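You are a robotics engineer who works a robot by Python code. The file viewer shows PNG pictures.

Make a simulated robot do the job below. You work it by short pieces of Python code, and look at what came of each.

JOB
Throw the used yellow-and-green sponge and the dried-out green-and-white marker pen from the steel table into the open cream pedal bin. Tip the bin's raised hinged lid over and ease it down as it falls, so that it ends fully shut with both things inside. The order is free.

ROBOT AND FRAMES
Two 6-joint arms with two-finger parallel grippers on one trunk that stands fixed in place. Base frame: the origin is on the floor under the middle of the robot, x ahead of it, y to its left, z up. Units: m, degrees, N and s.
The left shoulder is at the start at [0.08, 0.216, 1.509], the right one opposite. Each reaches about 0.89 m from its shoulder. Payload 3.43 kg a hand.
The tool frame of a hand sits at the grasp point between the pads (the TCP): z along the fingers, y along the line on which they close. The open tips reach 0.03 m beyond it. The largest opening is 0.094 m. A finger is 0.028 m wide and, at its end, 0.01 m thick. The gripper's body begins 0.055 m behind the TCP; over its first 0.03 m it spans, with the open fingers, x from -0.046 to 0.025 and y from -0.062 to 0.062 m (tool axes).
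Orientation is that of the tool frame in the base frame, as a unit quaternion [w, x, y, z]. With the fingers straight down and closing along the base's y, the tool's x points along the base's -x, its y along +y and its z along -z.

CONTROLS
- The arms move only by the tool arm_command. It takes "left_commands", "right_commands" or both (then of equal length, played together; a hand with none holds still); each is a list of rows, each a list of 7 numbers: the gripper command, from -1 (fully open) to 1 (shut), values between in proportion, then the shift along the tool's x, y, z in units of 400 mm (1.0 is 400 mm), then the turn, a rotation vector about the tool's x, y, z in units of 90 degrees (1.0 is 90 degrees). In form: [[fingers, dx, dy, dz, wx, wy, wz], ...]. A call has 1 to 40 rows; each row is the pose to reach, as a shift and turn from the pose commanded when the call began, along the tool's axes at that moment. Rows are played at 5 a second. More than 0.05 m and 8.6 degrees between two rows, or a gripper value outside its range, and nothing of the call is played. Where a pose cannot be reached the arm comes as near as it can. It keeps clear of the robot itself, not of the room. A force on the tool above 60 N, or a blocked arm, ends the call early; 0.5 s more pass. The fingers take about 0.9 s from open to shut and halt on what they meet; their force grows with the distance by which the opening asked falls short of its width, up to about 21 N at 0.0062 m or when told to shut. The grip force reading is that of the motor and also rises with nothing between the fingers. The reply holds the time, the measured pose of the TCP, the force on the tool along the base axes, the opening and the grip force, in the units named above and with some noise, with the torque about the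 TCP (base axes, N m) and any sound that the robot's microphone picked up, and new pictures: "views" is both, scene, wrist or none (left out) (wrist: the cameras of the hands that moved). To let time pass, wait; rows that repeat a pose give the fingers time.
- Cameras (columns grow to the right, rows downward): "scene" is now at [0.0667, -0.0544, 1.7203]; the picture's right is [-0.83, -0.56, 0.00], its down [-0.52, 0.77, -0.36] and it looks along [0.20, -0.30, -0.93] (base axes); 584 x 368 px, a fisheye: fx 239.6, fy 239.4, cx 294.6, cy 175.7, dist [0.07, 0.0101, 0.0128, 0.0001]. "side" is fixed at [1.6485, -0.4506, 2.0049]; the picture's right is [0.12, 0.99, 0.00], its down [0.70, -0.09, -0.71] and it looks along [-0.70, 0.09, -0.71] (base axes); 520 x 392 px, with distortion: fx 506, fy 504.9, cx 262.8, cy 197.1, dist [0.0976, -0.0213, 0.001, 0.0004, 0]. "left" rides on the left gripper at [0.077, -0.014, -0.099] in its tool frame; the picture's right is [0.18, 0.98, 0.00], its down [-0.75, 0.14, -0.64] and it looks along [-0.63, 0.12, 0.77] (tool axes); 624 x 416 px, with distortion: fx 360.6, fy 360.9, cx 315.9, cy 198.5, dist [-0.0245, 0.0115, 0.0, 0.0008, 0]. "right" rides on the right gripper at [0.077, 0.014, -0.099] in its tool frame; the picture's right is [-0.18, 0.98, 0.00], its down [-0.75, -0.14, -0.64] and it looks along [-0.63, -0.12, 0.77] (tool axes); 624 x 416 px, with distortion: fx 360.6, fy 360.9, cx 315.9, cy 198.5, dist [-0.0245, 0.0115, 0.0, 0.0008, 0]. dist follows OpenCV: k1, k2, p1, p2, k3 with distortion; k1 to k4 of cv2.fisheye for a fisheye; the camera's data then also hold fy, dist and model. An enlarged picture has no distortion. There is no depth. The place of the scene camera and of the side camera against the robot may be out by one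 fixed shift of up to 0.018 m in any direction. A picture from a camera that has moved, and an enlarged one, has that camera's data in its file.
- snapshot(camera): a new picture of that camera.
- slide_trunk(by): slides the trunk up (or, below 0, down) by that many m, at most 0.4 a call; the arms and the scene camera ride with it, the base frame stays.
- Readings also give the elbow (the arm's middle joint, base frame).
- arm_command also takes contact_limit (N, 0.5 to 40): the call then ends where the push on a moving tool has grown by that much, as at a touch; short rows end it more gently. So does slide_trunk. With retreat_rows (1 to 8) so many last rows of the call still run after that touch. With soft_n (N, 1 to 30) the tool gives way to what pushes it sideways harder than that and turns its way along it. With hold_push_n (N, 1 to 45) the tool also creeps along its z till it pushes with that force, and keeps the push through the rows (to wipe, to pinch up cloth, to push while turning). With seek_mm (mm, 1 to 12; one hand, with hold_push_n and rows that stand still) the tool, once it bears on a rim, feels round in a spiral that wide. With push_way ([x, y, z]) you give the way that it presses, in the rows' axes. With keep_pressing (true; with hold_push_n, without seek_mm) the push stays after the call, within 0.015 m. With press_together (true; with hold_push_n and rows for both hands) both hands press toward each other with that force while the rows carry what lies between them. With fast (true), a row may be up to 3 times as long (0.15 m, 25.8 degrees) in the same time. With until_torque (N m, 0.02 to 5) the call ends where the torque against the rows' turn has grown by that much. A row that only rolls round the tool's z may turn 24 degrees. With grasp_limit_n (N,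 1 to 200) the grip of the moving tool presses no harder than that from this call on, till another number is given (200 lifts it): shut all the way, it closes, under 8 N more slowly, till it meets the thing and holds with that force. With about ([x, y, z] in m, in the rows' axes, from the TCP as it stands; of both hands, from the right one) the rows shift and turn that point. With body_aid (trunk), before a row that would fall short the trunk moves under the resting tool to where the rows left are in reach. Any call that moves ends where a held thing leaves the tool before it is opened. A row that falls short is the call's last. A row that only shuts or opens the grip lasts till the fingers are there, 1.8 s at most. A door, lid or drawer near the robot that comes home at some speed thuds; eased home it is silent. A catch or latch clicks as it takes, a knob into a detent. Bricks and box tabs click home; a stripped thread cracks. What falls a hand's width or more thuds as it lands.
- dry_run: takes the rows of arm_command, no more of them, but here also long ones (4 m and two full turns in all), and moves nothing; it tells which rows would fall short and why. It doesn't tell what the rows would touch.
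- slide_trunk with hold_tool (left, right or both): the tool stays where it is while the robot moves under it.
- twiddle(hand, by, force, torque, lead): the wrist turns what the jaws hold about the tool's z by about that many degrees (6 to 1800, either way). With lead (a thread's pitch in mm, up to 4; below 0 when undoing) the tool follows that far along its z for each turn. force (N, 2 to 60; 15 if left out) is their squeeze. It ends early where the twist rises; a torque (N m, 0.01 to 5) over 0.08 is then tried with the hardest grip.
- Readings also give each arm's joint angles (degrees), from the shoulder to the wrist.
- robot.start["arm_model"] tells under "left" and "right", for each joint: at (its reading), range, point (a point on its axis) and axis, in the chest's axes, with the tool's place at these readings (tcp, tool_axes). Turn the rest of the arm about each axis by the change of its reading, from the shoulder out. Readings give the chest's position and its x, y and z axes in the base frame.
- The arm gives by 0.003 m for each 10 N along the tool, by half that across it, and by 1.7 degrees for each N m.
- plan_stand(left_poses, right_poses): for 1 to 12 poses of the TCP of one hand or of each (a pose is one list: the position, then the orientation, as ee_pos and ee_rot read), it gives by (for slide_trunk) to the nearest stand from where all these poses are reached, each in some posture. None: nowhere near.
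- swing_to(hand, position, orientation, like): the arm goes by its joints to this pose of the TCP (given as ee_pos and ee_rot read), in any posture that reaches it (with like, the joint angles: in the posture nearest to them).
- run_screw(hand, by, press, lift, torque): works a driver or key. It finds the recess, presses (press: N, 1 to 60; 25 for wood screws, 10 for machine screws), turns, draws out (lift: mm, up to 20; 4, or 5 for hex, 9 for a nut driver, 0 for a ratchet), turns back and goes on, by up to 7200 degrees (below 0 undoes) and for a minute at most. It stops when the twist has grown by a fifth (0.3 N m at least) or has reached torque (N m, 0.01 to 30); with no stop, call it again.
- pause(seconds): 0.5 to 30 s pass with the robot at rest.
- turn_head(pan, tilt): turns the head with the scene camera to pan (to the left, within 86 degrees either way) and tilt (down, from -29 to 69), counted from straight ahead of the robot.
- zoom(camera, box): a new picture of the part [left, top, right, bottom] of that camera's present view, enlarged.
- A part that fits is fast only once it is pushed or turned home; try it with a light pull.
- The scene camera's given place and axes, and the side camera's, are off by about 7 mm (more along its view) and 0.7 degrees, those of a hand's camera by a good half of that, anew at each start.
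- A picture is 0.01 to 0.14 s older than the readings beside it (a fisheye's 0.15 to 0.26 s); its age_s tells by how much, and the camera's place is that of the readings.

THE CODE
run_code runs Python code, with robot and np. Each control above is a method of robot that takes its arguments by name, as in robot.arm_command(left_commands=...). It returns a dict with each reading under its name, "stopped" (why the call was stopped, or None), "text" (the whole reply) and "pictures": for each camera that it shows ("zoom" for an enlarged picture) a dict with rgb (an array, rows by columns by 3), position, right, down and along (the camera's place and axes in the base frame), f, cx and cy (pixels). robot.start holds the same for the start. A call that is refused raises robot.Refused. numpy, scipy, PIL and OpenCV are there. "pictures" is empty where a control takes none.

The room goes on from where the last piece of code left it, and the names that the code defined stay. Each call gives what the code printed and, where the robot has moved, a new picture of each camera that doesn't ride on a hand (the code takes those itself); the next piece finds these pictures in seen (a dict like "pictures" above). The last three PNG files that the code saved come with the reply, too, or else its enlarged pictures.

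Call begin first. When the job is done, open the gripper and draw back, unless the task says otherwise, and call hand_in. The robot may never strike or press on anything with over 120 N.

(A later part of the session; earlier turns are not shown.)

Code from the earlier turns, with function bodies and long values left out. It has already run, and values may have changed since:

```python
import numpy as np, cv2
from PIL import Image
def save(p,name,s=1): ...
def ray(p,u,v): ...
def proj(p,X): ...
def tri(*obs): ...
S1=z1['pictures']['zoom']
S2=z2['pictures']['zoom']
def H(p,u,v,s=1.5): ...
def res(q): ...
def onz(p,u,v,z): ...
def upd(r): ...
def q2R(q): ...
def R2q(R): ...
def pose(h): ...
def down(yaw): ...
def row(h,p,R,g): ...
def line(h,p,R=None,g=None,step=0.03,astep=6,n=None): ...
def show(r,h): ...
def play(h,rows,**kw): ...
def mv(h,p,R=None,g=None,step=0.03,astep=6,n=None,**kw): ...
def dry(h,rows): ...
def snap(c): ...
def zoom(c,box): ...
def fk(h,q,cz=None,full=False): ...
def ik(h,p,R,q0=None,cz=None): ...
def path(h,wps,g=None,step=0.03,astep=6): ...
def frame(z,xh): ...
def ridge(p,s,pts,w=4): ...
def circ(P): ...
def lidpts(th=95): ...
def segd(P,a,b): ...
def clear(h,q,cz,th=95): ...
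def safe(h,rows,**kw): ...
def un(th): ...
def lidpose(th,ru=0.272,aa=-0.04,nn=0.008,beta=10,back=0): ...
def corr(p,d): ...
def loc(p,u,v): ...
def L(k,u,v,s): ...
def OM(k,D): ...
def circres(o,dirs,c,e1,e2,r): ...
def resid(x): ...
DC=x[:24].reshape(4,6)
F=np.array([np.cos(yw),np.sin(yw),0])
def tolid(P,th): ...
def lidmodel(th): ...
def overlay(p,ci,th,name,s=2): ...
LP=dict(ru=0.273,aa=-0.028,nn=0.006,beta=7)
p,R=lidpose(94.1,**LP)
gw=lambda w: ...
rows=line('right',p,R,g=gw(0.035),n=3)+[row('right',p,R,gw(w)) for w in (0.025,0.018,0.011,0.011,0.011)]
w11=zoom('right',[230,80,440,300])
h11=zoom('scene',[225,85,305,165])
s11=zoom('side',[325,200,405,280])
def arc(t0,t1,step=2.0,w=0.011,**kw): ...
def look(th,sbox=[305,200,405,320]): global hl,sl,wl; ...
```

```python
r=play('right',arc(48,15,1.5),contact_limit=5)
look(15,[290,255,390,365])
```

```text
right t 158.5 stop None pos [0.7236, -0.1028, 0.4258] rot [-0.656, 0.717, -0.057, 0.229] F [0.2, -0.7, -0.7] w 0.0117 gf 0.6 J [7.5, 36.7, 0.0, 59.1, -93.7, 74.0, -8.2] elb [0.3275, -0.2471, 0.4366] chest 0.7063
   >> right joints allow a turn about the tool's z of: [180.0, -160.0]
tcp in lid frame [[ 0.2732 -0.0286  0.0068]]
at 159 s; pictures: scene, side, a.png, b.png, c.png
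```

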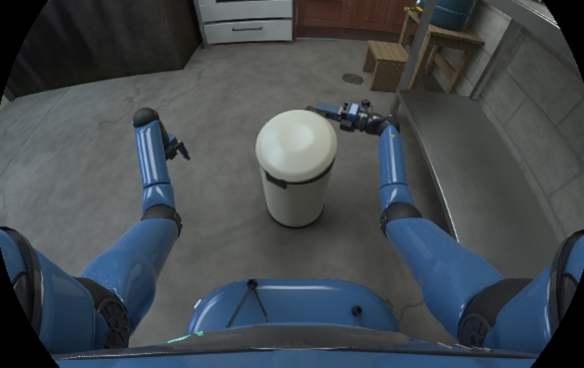

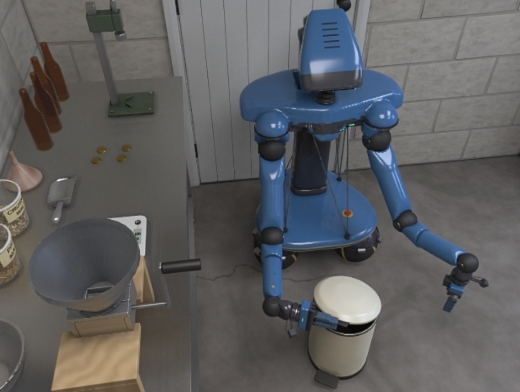

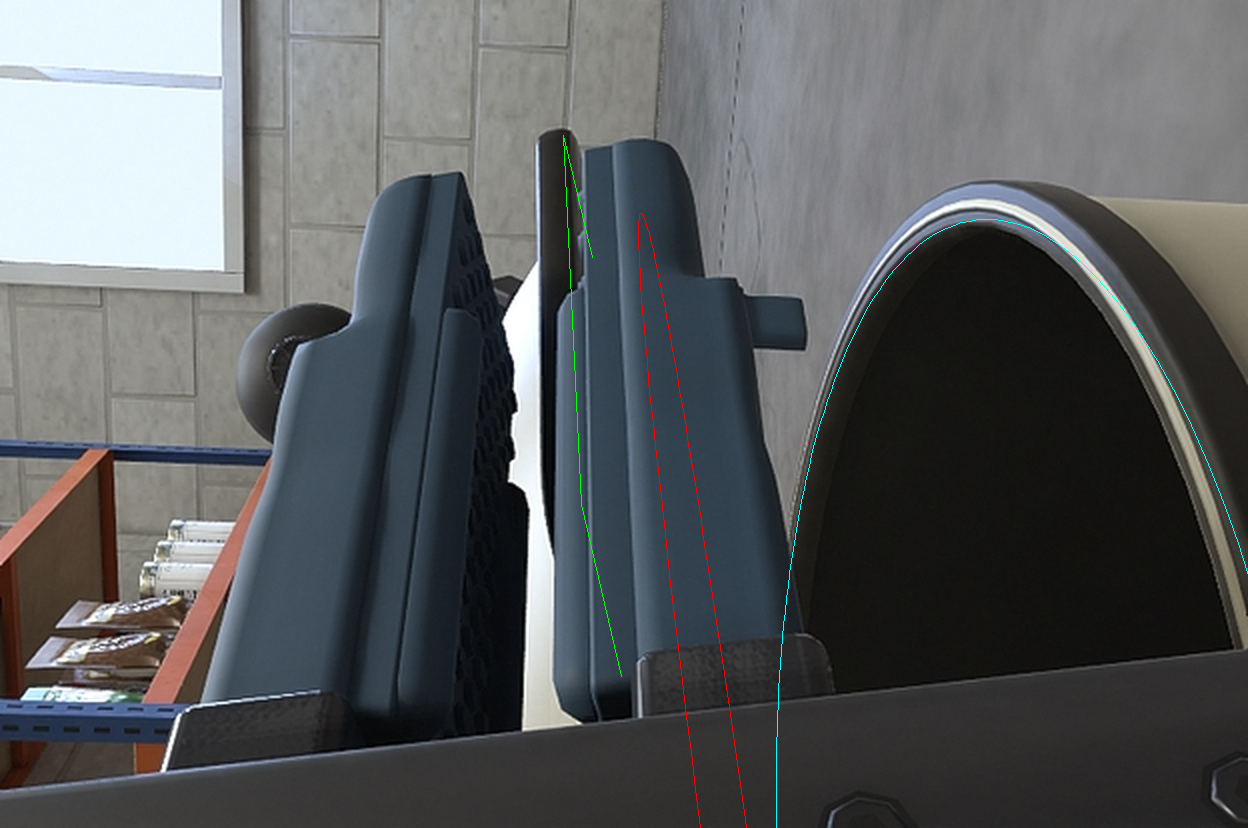

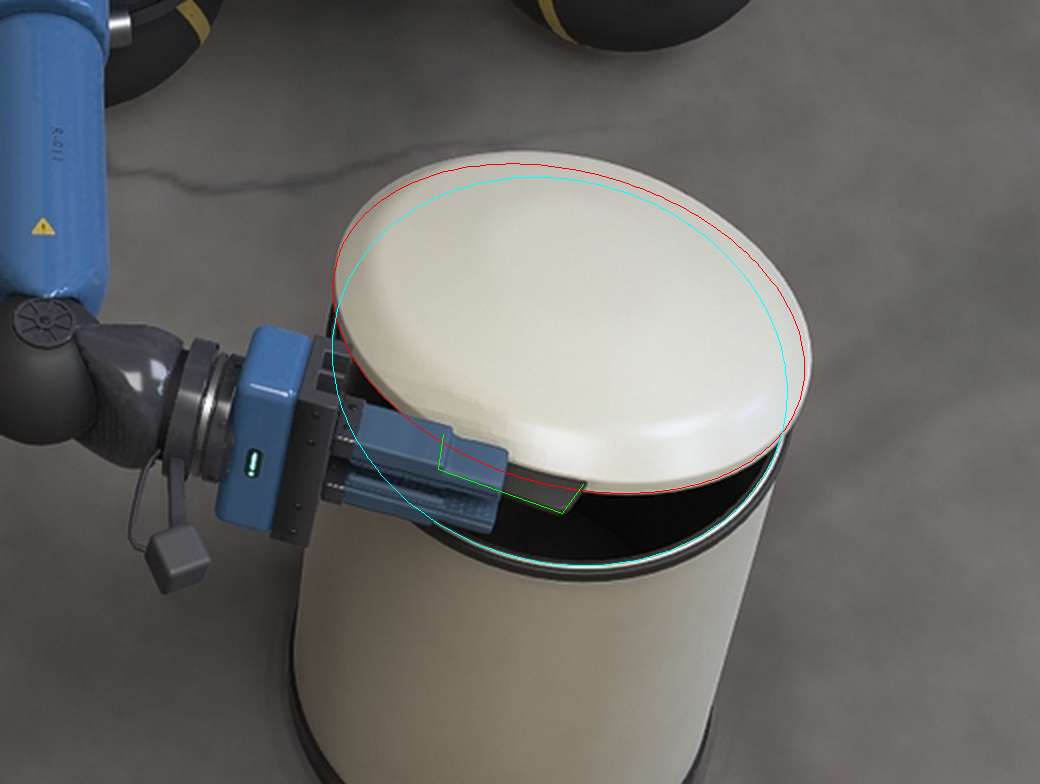

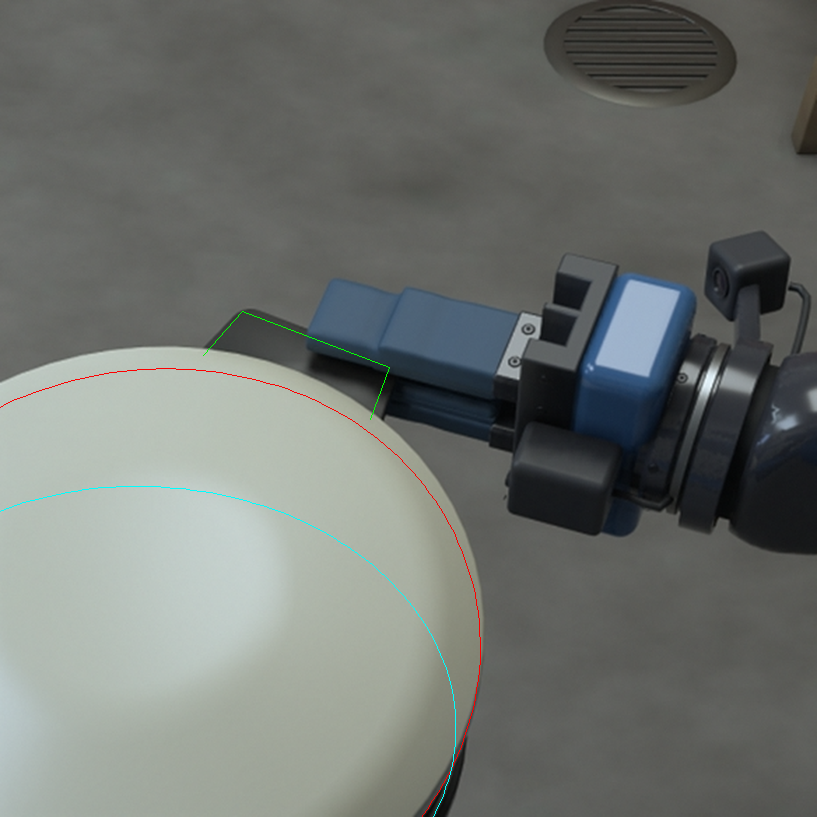

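```python
LP['ru']=0.2722
r=play('right',arc(15,3,0.75),contact_limit=4)
look(3,[290,265,390,375])
```

```text
right t 162.1 stop None pos [0.7323, -0.1066, 0.369] rot [-0.688, 0.696, -0.124, 0.165] F [0.7, 0.6, -1.1] w 0.0117 gf 0.7 J [7.9, 41.8, 0.0, 38.3, -87.3, 74.7, -13.5] elb [0.3467, -0.2522, 0.4602] chest 0.7063
   >> right joints allow a turn about the tool's z of: [180.0, -160.0]
tcp in lid frame [[ 0.2723 -0.0275  0.0063]]
at 162 s; pictures: scene, side, a.png, b.png, c.png
```

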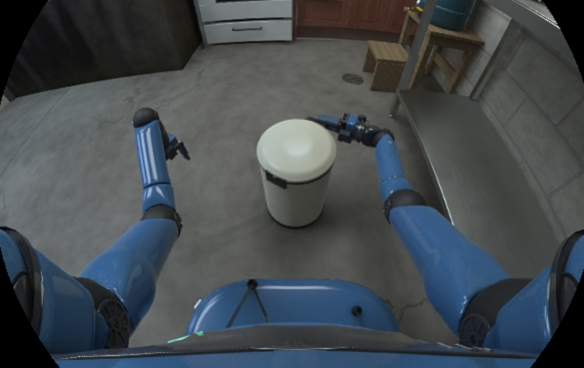

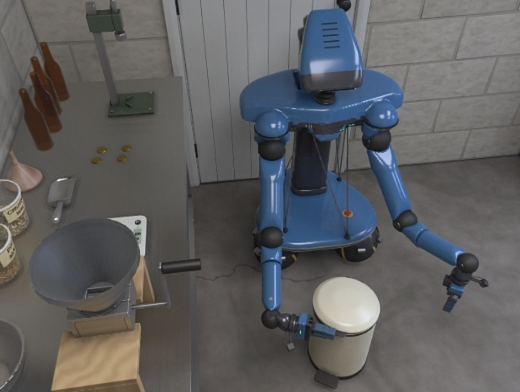

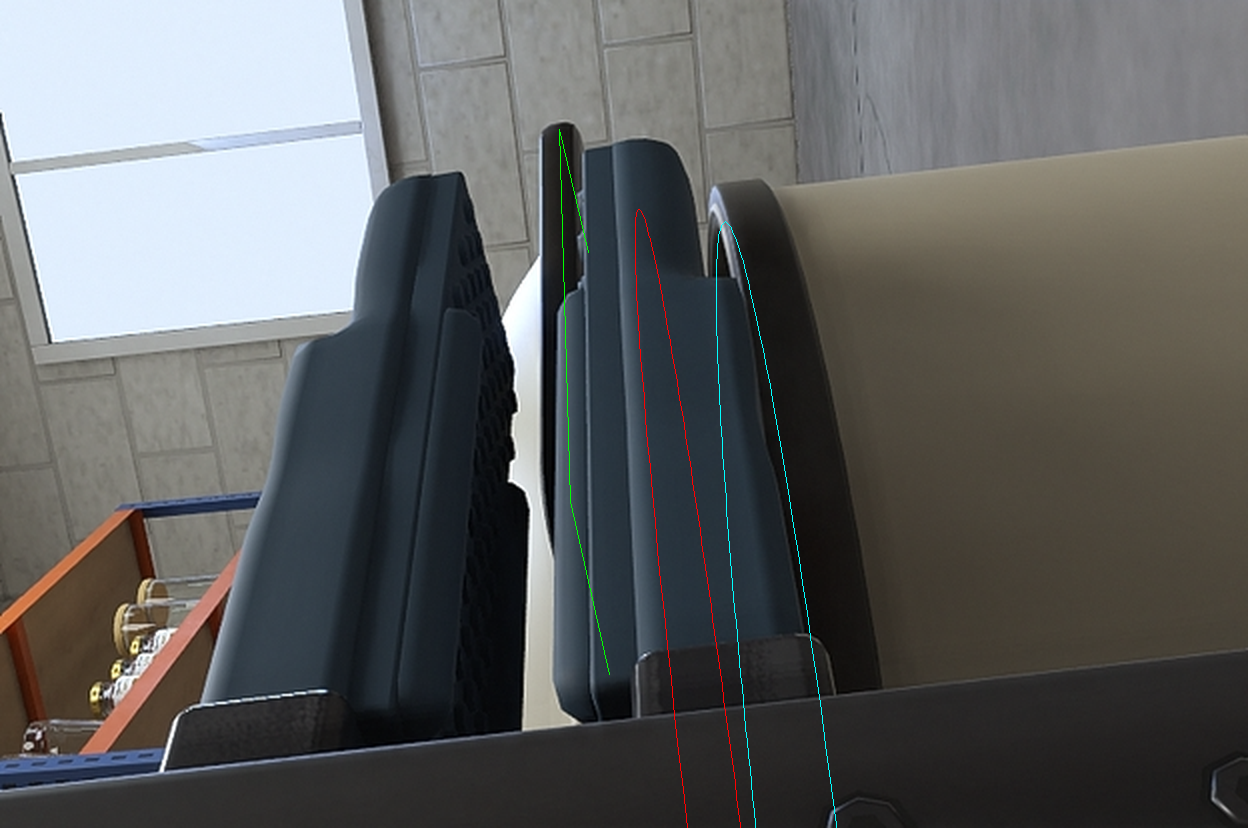

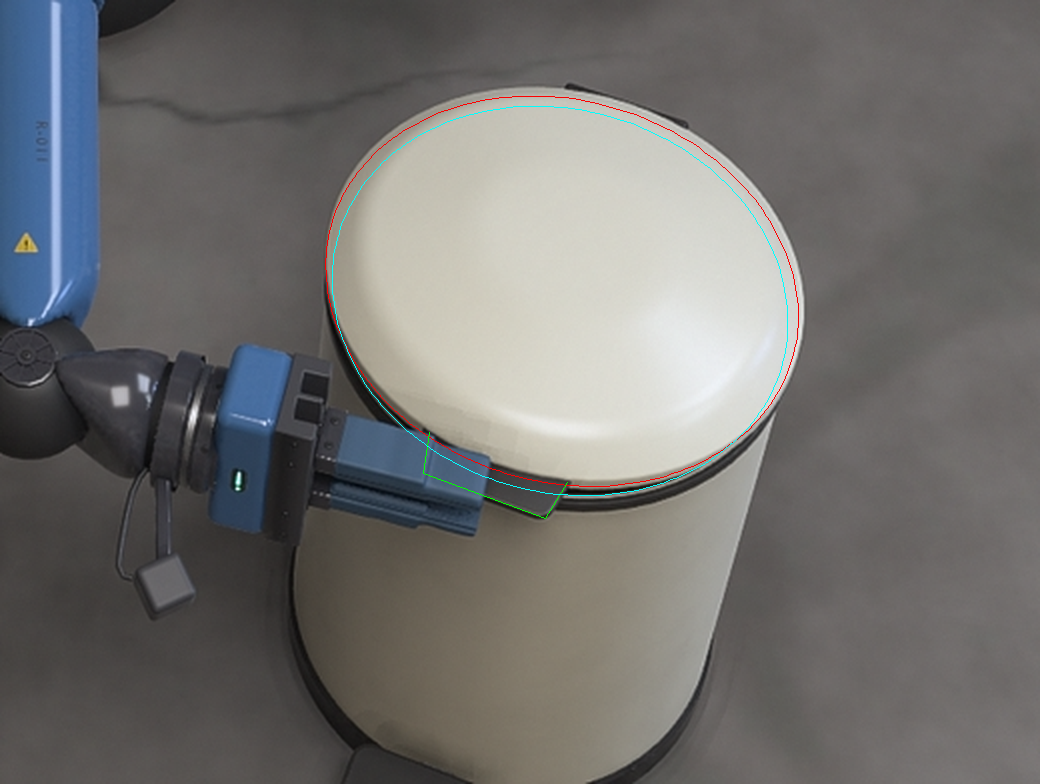

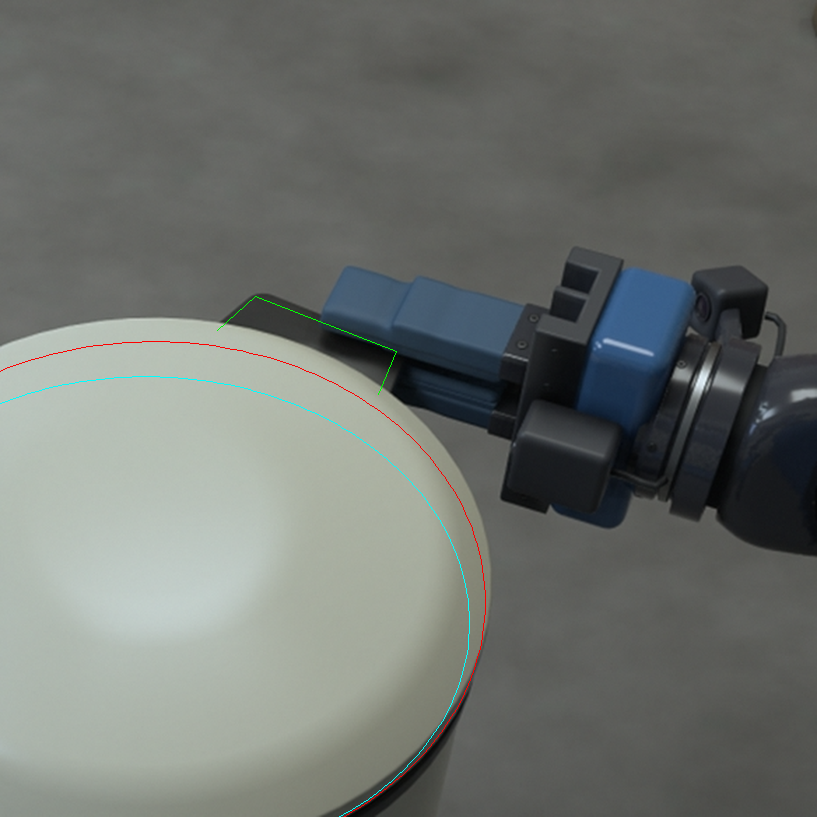

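```python
rows=arc(3,0,0.2)
p,R=lidpose(0,**LP)
rows+=[row('right',p,R,gw(0.011))]*2
r=play('right',rows,contact_limit=3)
print(tolid(pose('right')[0],0))
wa=zoom('right',[230,80,440,300]);save(wa,'a.png',1.5)
for w in (0.015,0.019,0.024,0.03,0.04):
    r=play('right',[[gw(w),0,0,0,0,0,0]]*2)
wb=zoom('right',[230,80,440,300]);save(wb,'b.png',2)
save(zoom('side',[290,265,390,375]),'c.png',2)
```

```text
right t 165.7 stop None pos [0.734, -0.1092, 0.3546] rot [0.692, -0.692, 0.143, -0.144] F [-0.1, 0.8, -1.3] w 0.0117 gf 0.6 J [8.0, 44.4, 0.0, 30.7, -85.9, 75.1, -15.5] elb [0.3563, -0.2561, 0.4734] chest 0.7063
   >> right joints allow a turn about the tool's z of: [180.0, -150.0]
[[ 0.2744 -0.0289  0.0061]]
right t 166.5 stop None pos [0.7342, -0.1091, 0.3544] rot [0.692, -0.692, 0.143, -0.144] F [-0.8, 0.8, 0.3] w 0.0147 gf 0.2 J [8.0, 44.6, 0.0, 30.3, -85.8, 75.1, -15.7] elb [0.3585, -0.256, 0.4739] chest 0.7063
   >> right joints allow a turn about the tool's z of: [180.0, -150.0]
right t 167.3 stop None pos [0.7344, -0.1091, 0.3541] rot [-0.692, 0.693, -0.143, 0.144] F [0.0, 0.7, -0.6] w 0.0187 gf 0.1 J [8.0, 44.7, 0.0, 29.9, -85.8, 75.1, -15.9] elb [0.3599, -0.2554, 0.4748] chest 0.7063
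   >> right joints allow a turn about the tool's z of: [180.0, -150.0]
right t 168.3 stop None pos [0.7343, -0.109, 0.3546] rot [-0.692, 0.693, -0.143, 0.144] F [-0.2, -0.1, 0.4] w 0.0235 gf 0.0 J [8.0, 44.6, 0.0, 30.4, -85.8, 75.1, -15.6] elb [0.3595, -0.2566, 0.4741] chest 0.7063
   >> right joints allow a turn about the tool's z of: [180.0, -150.0]
right t 169.1 stop None pos [0.7344, -0.109, 0.3542] rot [-0.692, 0.693, -0.143, 0.144] F [0.2, 0.0, 0.5] w 0.0297 gf 0.1 J [8.0, 44.7, 0.0, 30.1, -85.8, 75.1, -15.8] elb [0.3579, -0.2552, 0.4758] chest 0.7063
   >> right joints allow a turn about the tool's z of: [180.0, -150.0]
right t 169.9 stop None pos [0.7326, -0.1076, 0.355] rot [-0.692, 0.693, -0.144, 0.143] F [0.5, -0.1, 0.8] w 0.0398 gf 0.1 J [8.0, 44.1, 0.0, 31.2, -86.0, 75.1, -15.2] elb [0.3551, -0.2548, 0.4736] chest 0.7063
   >> right joints allow a turn about the tool's z of: [180.0, -150.0]
at 170 s; pictures: scene, side, a.png, b.png, c.png
```

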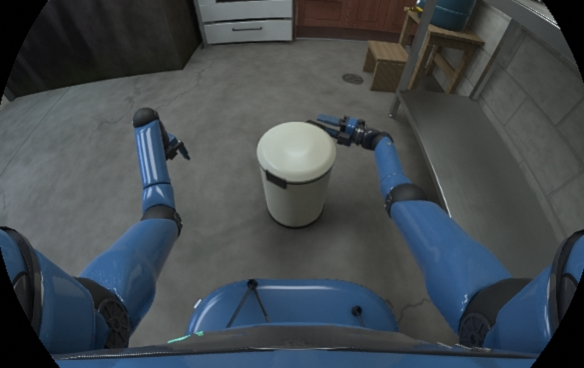

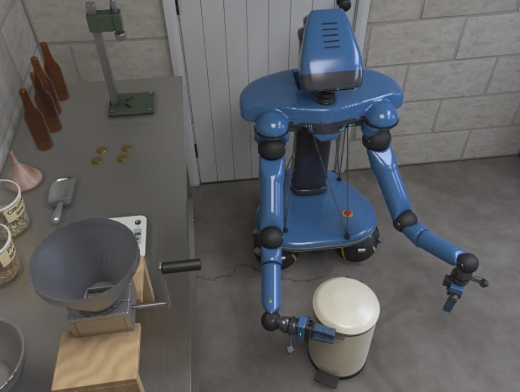

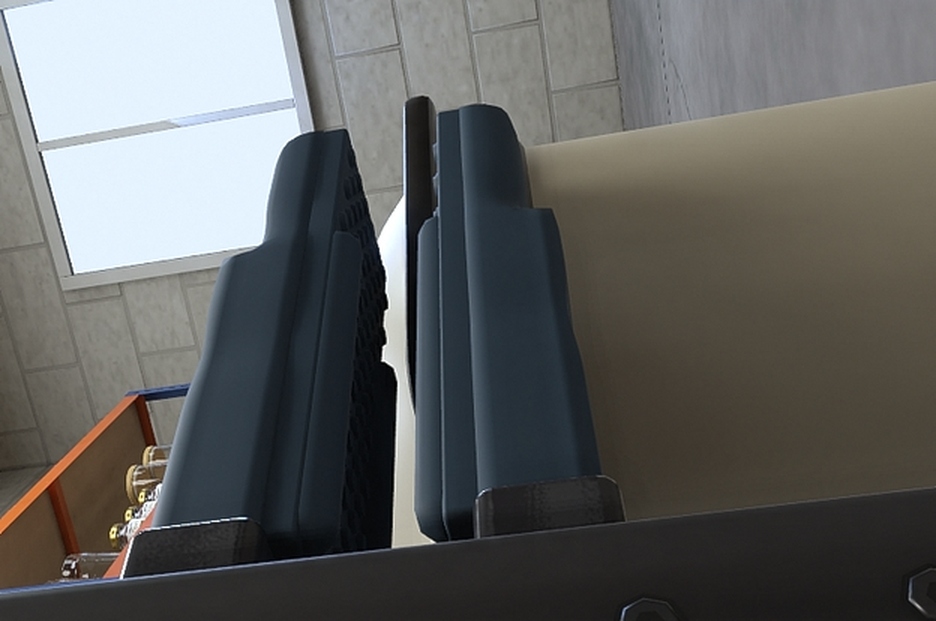

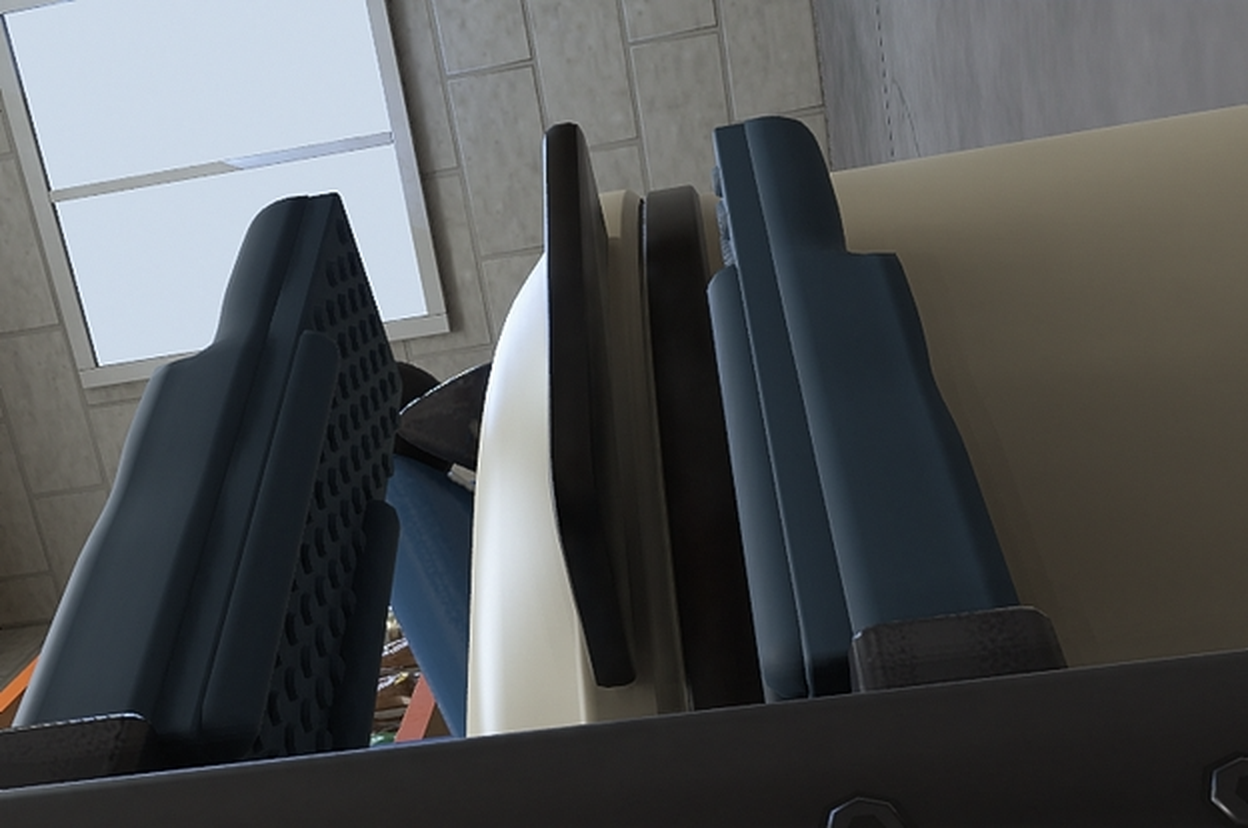

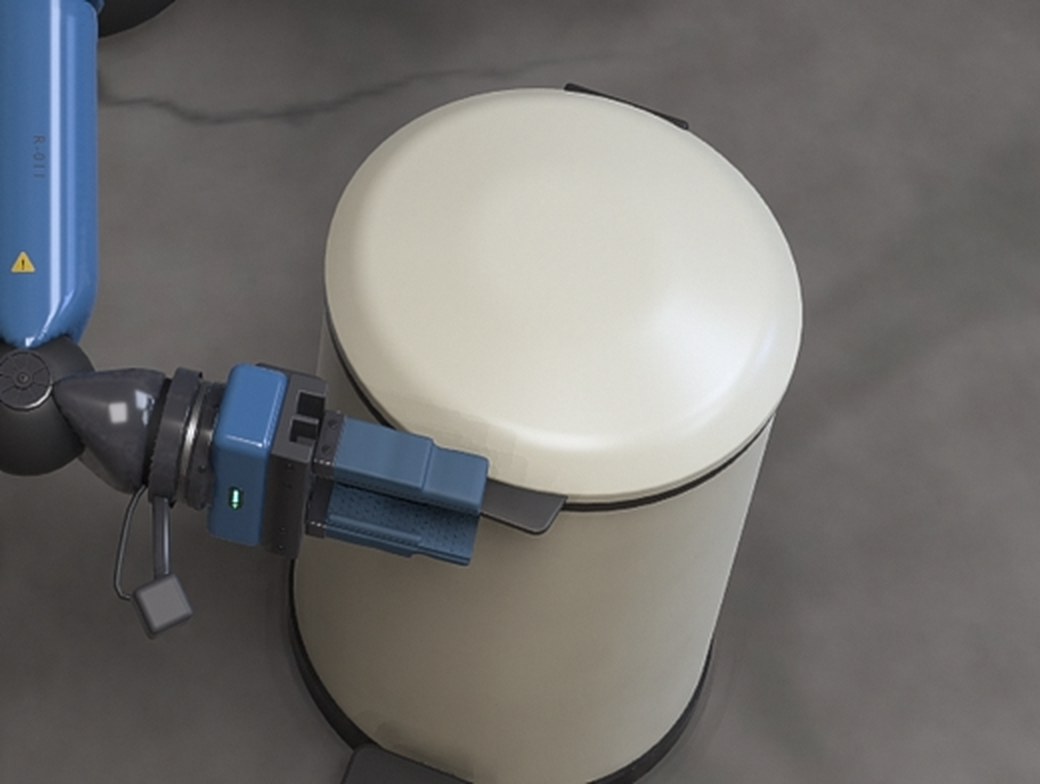

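```python
p,R=lidpose(0,**{**LP,'back':0.085})
r=safe('right',line('right',p+0.004*F,R,step=0.008),contact_limit=4)
r=play('right',[[-1,0,0,0,0,0,0]]*2)
wc=zoom('right',[230,80,440,300]);save(wc,'a.png',2)
sf=zoom('side',[280,220,420,392]);
Image.fromarray(np.hstack([S2['rgb'],sf['rgb']])).save('b.png')
```

```text
right t 173.7 stop None pos [0.7034, -0.1881, 0.3547] rot [-0.692, 0.693, -0.144, 0.143] F [0.1, -0.3, 0.1] w 0.0398 gf 0.0 J [16.5, 39.7, 0.0, 39.6, -88.7, 83.2, -10.7] elb [0.3281, -0.2883, 0.4517] chest 0.7063
   >> right joints allow a turn about the tool's z of: [180.0, -160.0]
right t 174.9 stop None pos [0.7038, -0.1876, 0.3542] rot [-0.692, 0.693, -0.144, 0.143] F [-0.4, 0.7, -0.2] w 0.0938 gf 0.0 J [16.5, 39.8, 0.0, 39.3, -88.7, 83.2, -10.9] elb [0.332, -0.289, 0.4505] chest 0.7063
   >> right joints allow a turn about the tool's z of: [180.0, -160.0]
at 175 s; pictures: scene, side, a.png, b.png
```

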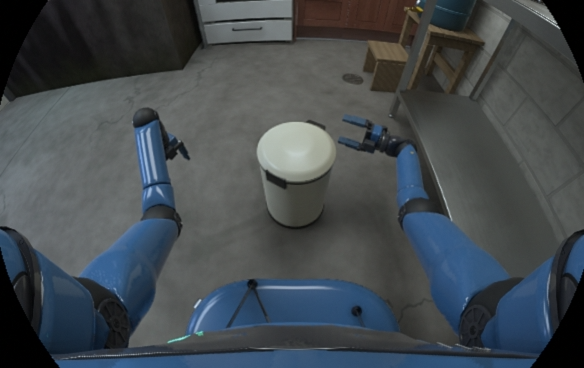

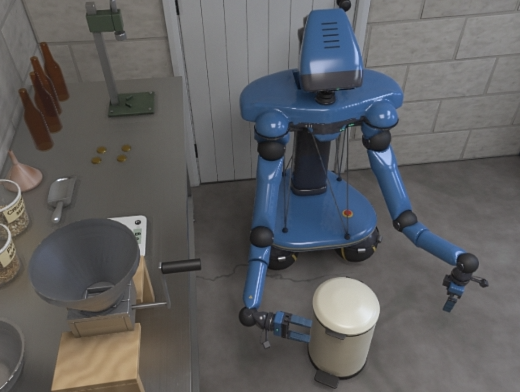

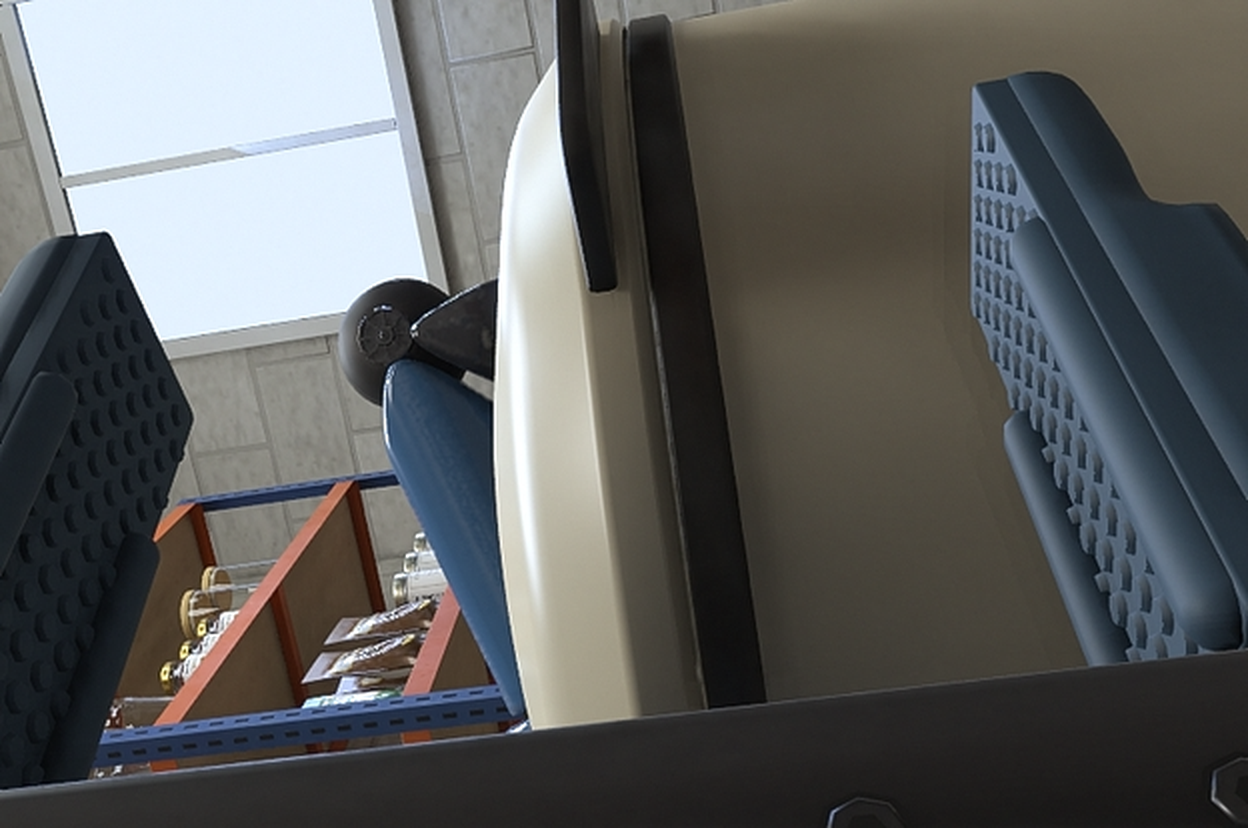

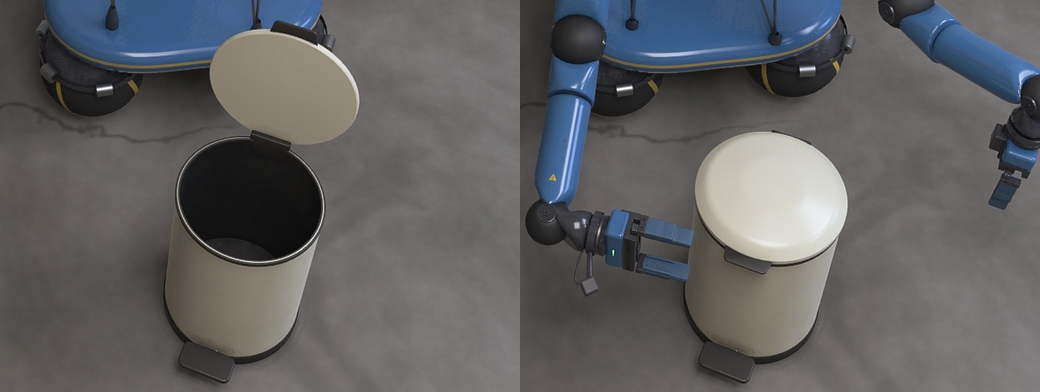

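```python
r=upd(robot.slide_trunk(by=0.36));show(r,'right');show(r,'left')
r=upd(robot.pause(seconds=1.0));show(r,'right')
Image.fromarray(np.hstack([S1['rgb'],zoom('side',[100,110,240,290])['rgb']])).save('a.png')
save(zoom('side',[290,265,400,392]),'b.png',1.5)
```

```text
right t 179.8 stop None pos [0.704, -0.188, 0.7141] rot [-0.692, 0.693, -0.144, 0.143] F [-0.1, 0.2, 0.3] w 0.0938 gf 0.1 J [16.5, 39.5, 0.0, 40.3, -88.8, 83.2, -10.2] elb [0.3302, -0.291, 0.8076] chest 1.0636
left t 179.8 stop None pos [0.5989, 0.4173, 0.6657] rot [0.023, 0.865, 0.501, -0.012] F [-0.1, 0.1, -0.4] w 0.0939 gf 0.0 J [22.4, 37.3, 0.0, 72.7, 3.0, -111.1, -141.2] elb [0.3112, 0.3117, 0.799] chest 1.0636
right t 180.8 stop None pos [0.7038, -0.188, 0.7144] rot [-0.692, 0.693, -0.144, 0.143] F [-0.5, -0.2, 0.5] w 0.0938 gf 0.1 J [16.5, 39.5, 0.0, 40.4, -88.8, 83.2, -10.1] elb [0.3302, -0.291, 0.8076] chest 1.0637
at 181 s; pictures: scene, side, a.png, b.png
```

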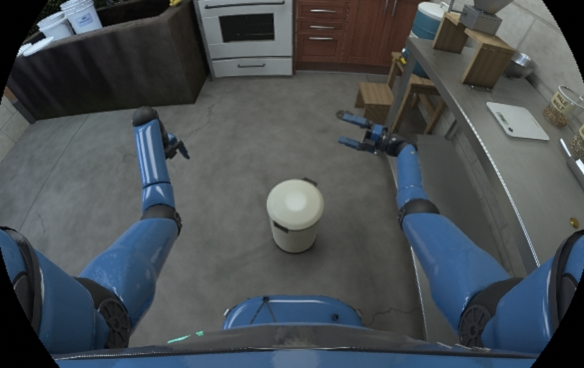

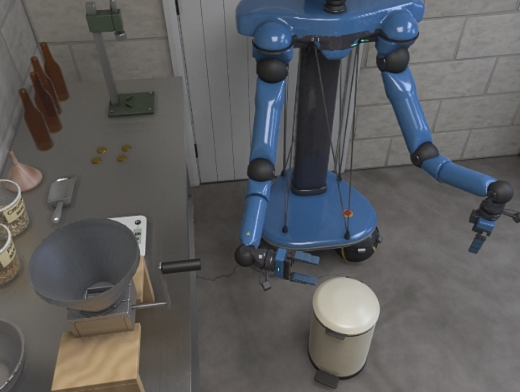

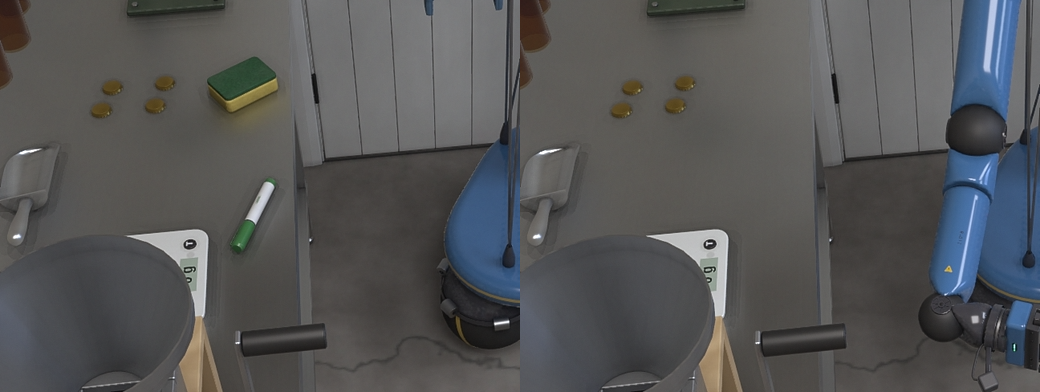

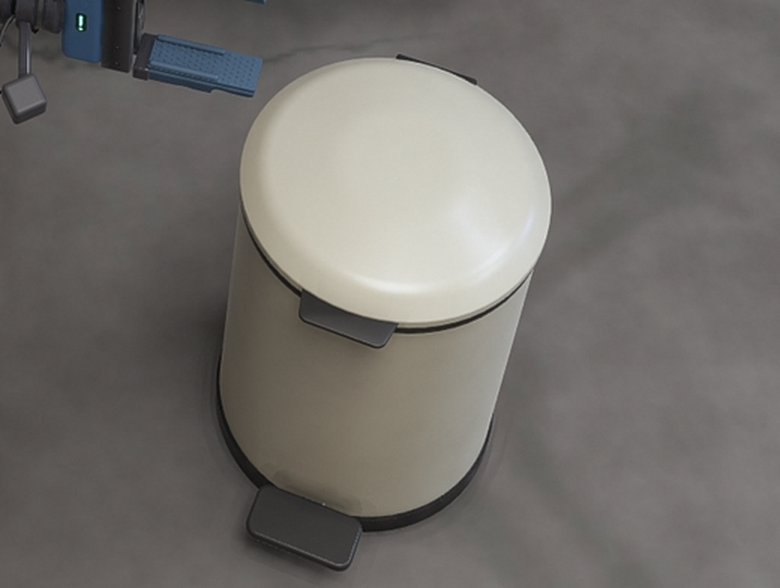

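Request:
hand_in()

```text
Handed in.
```

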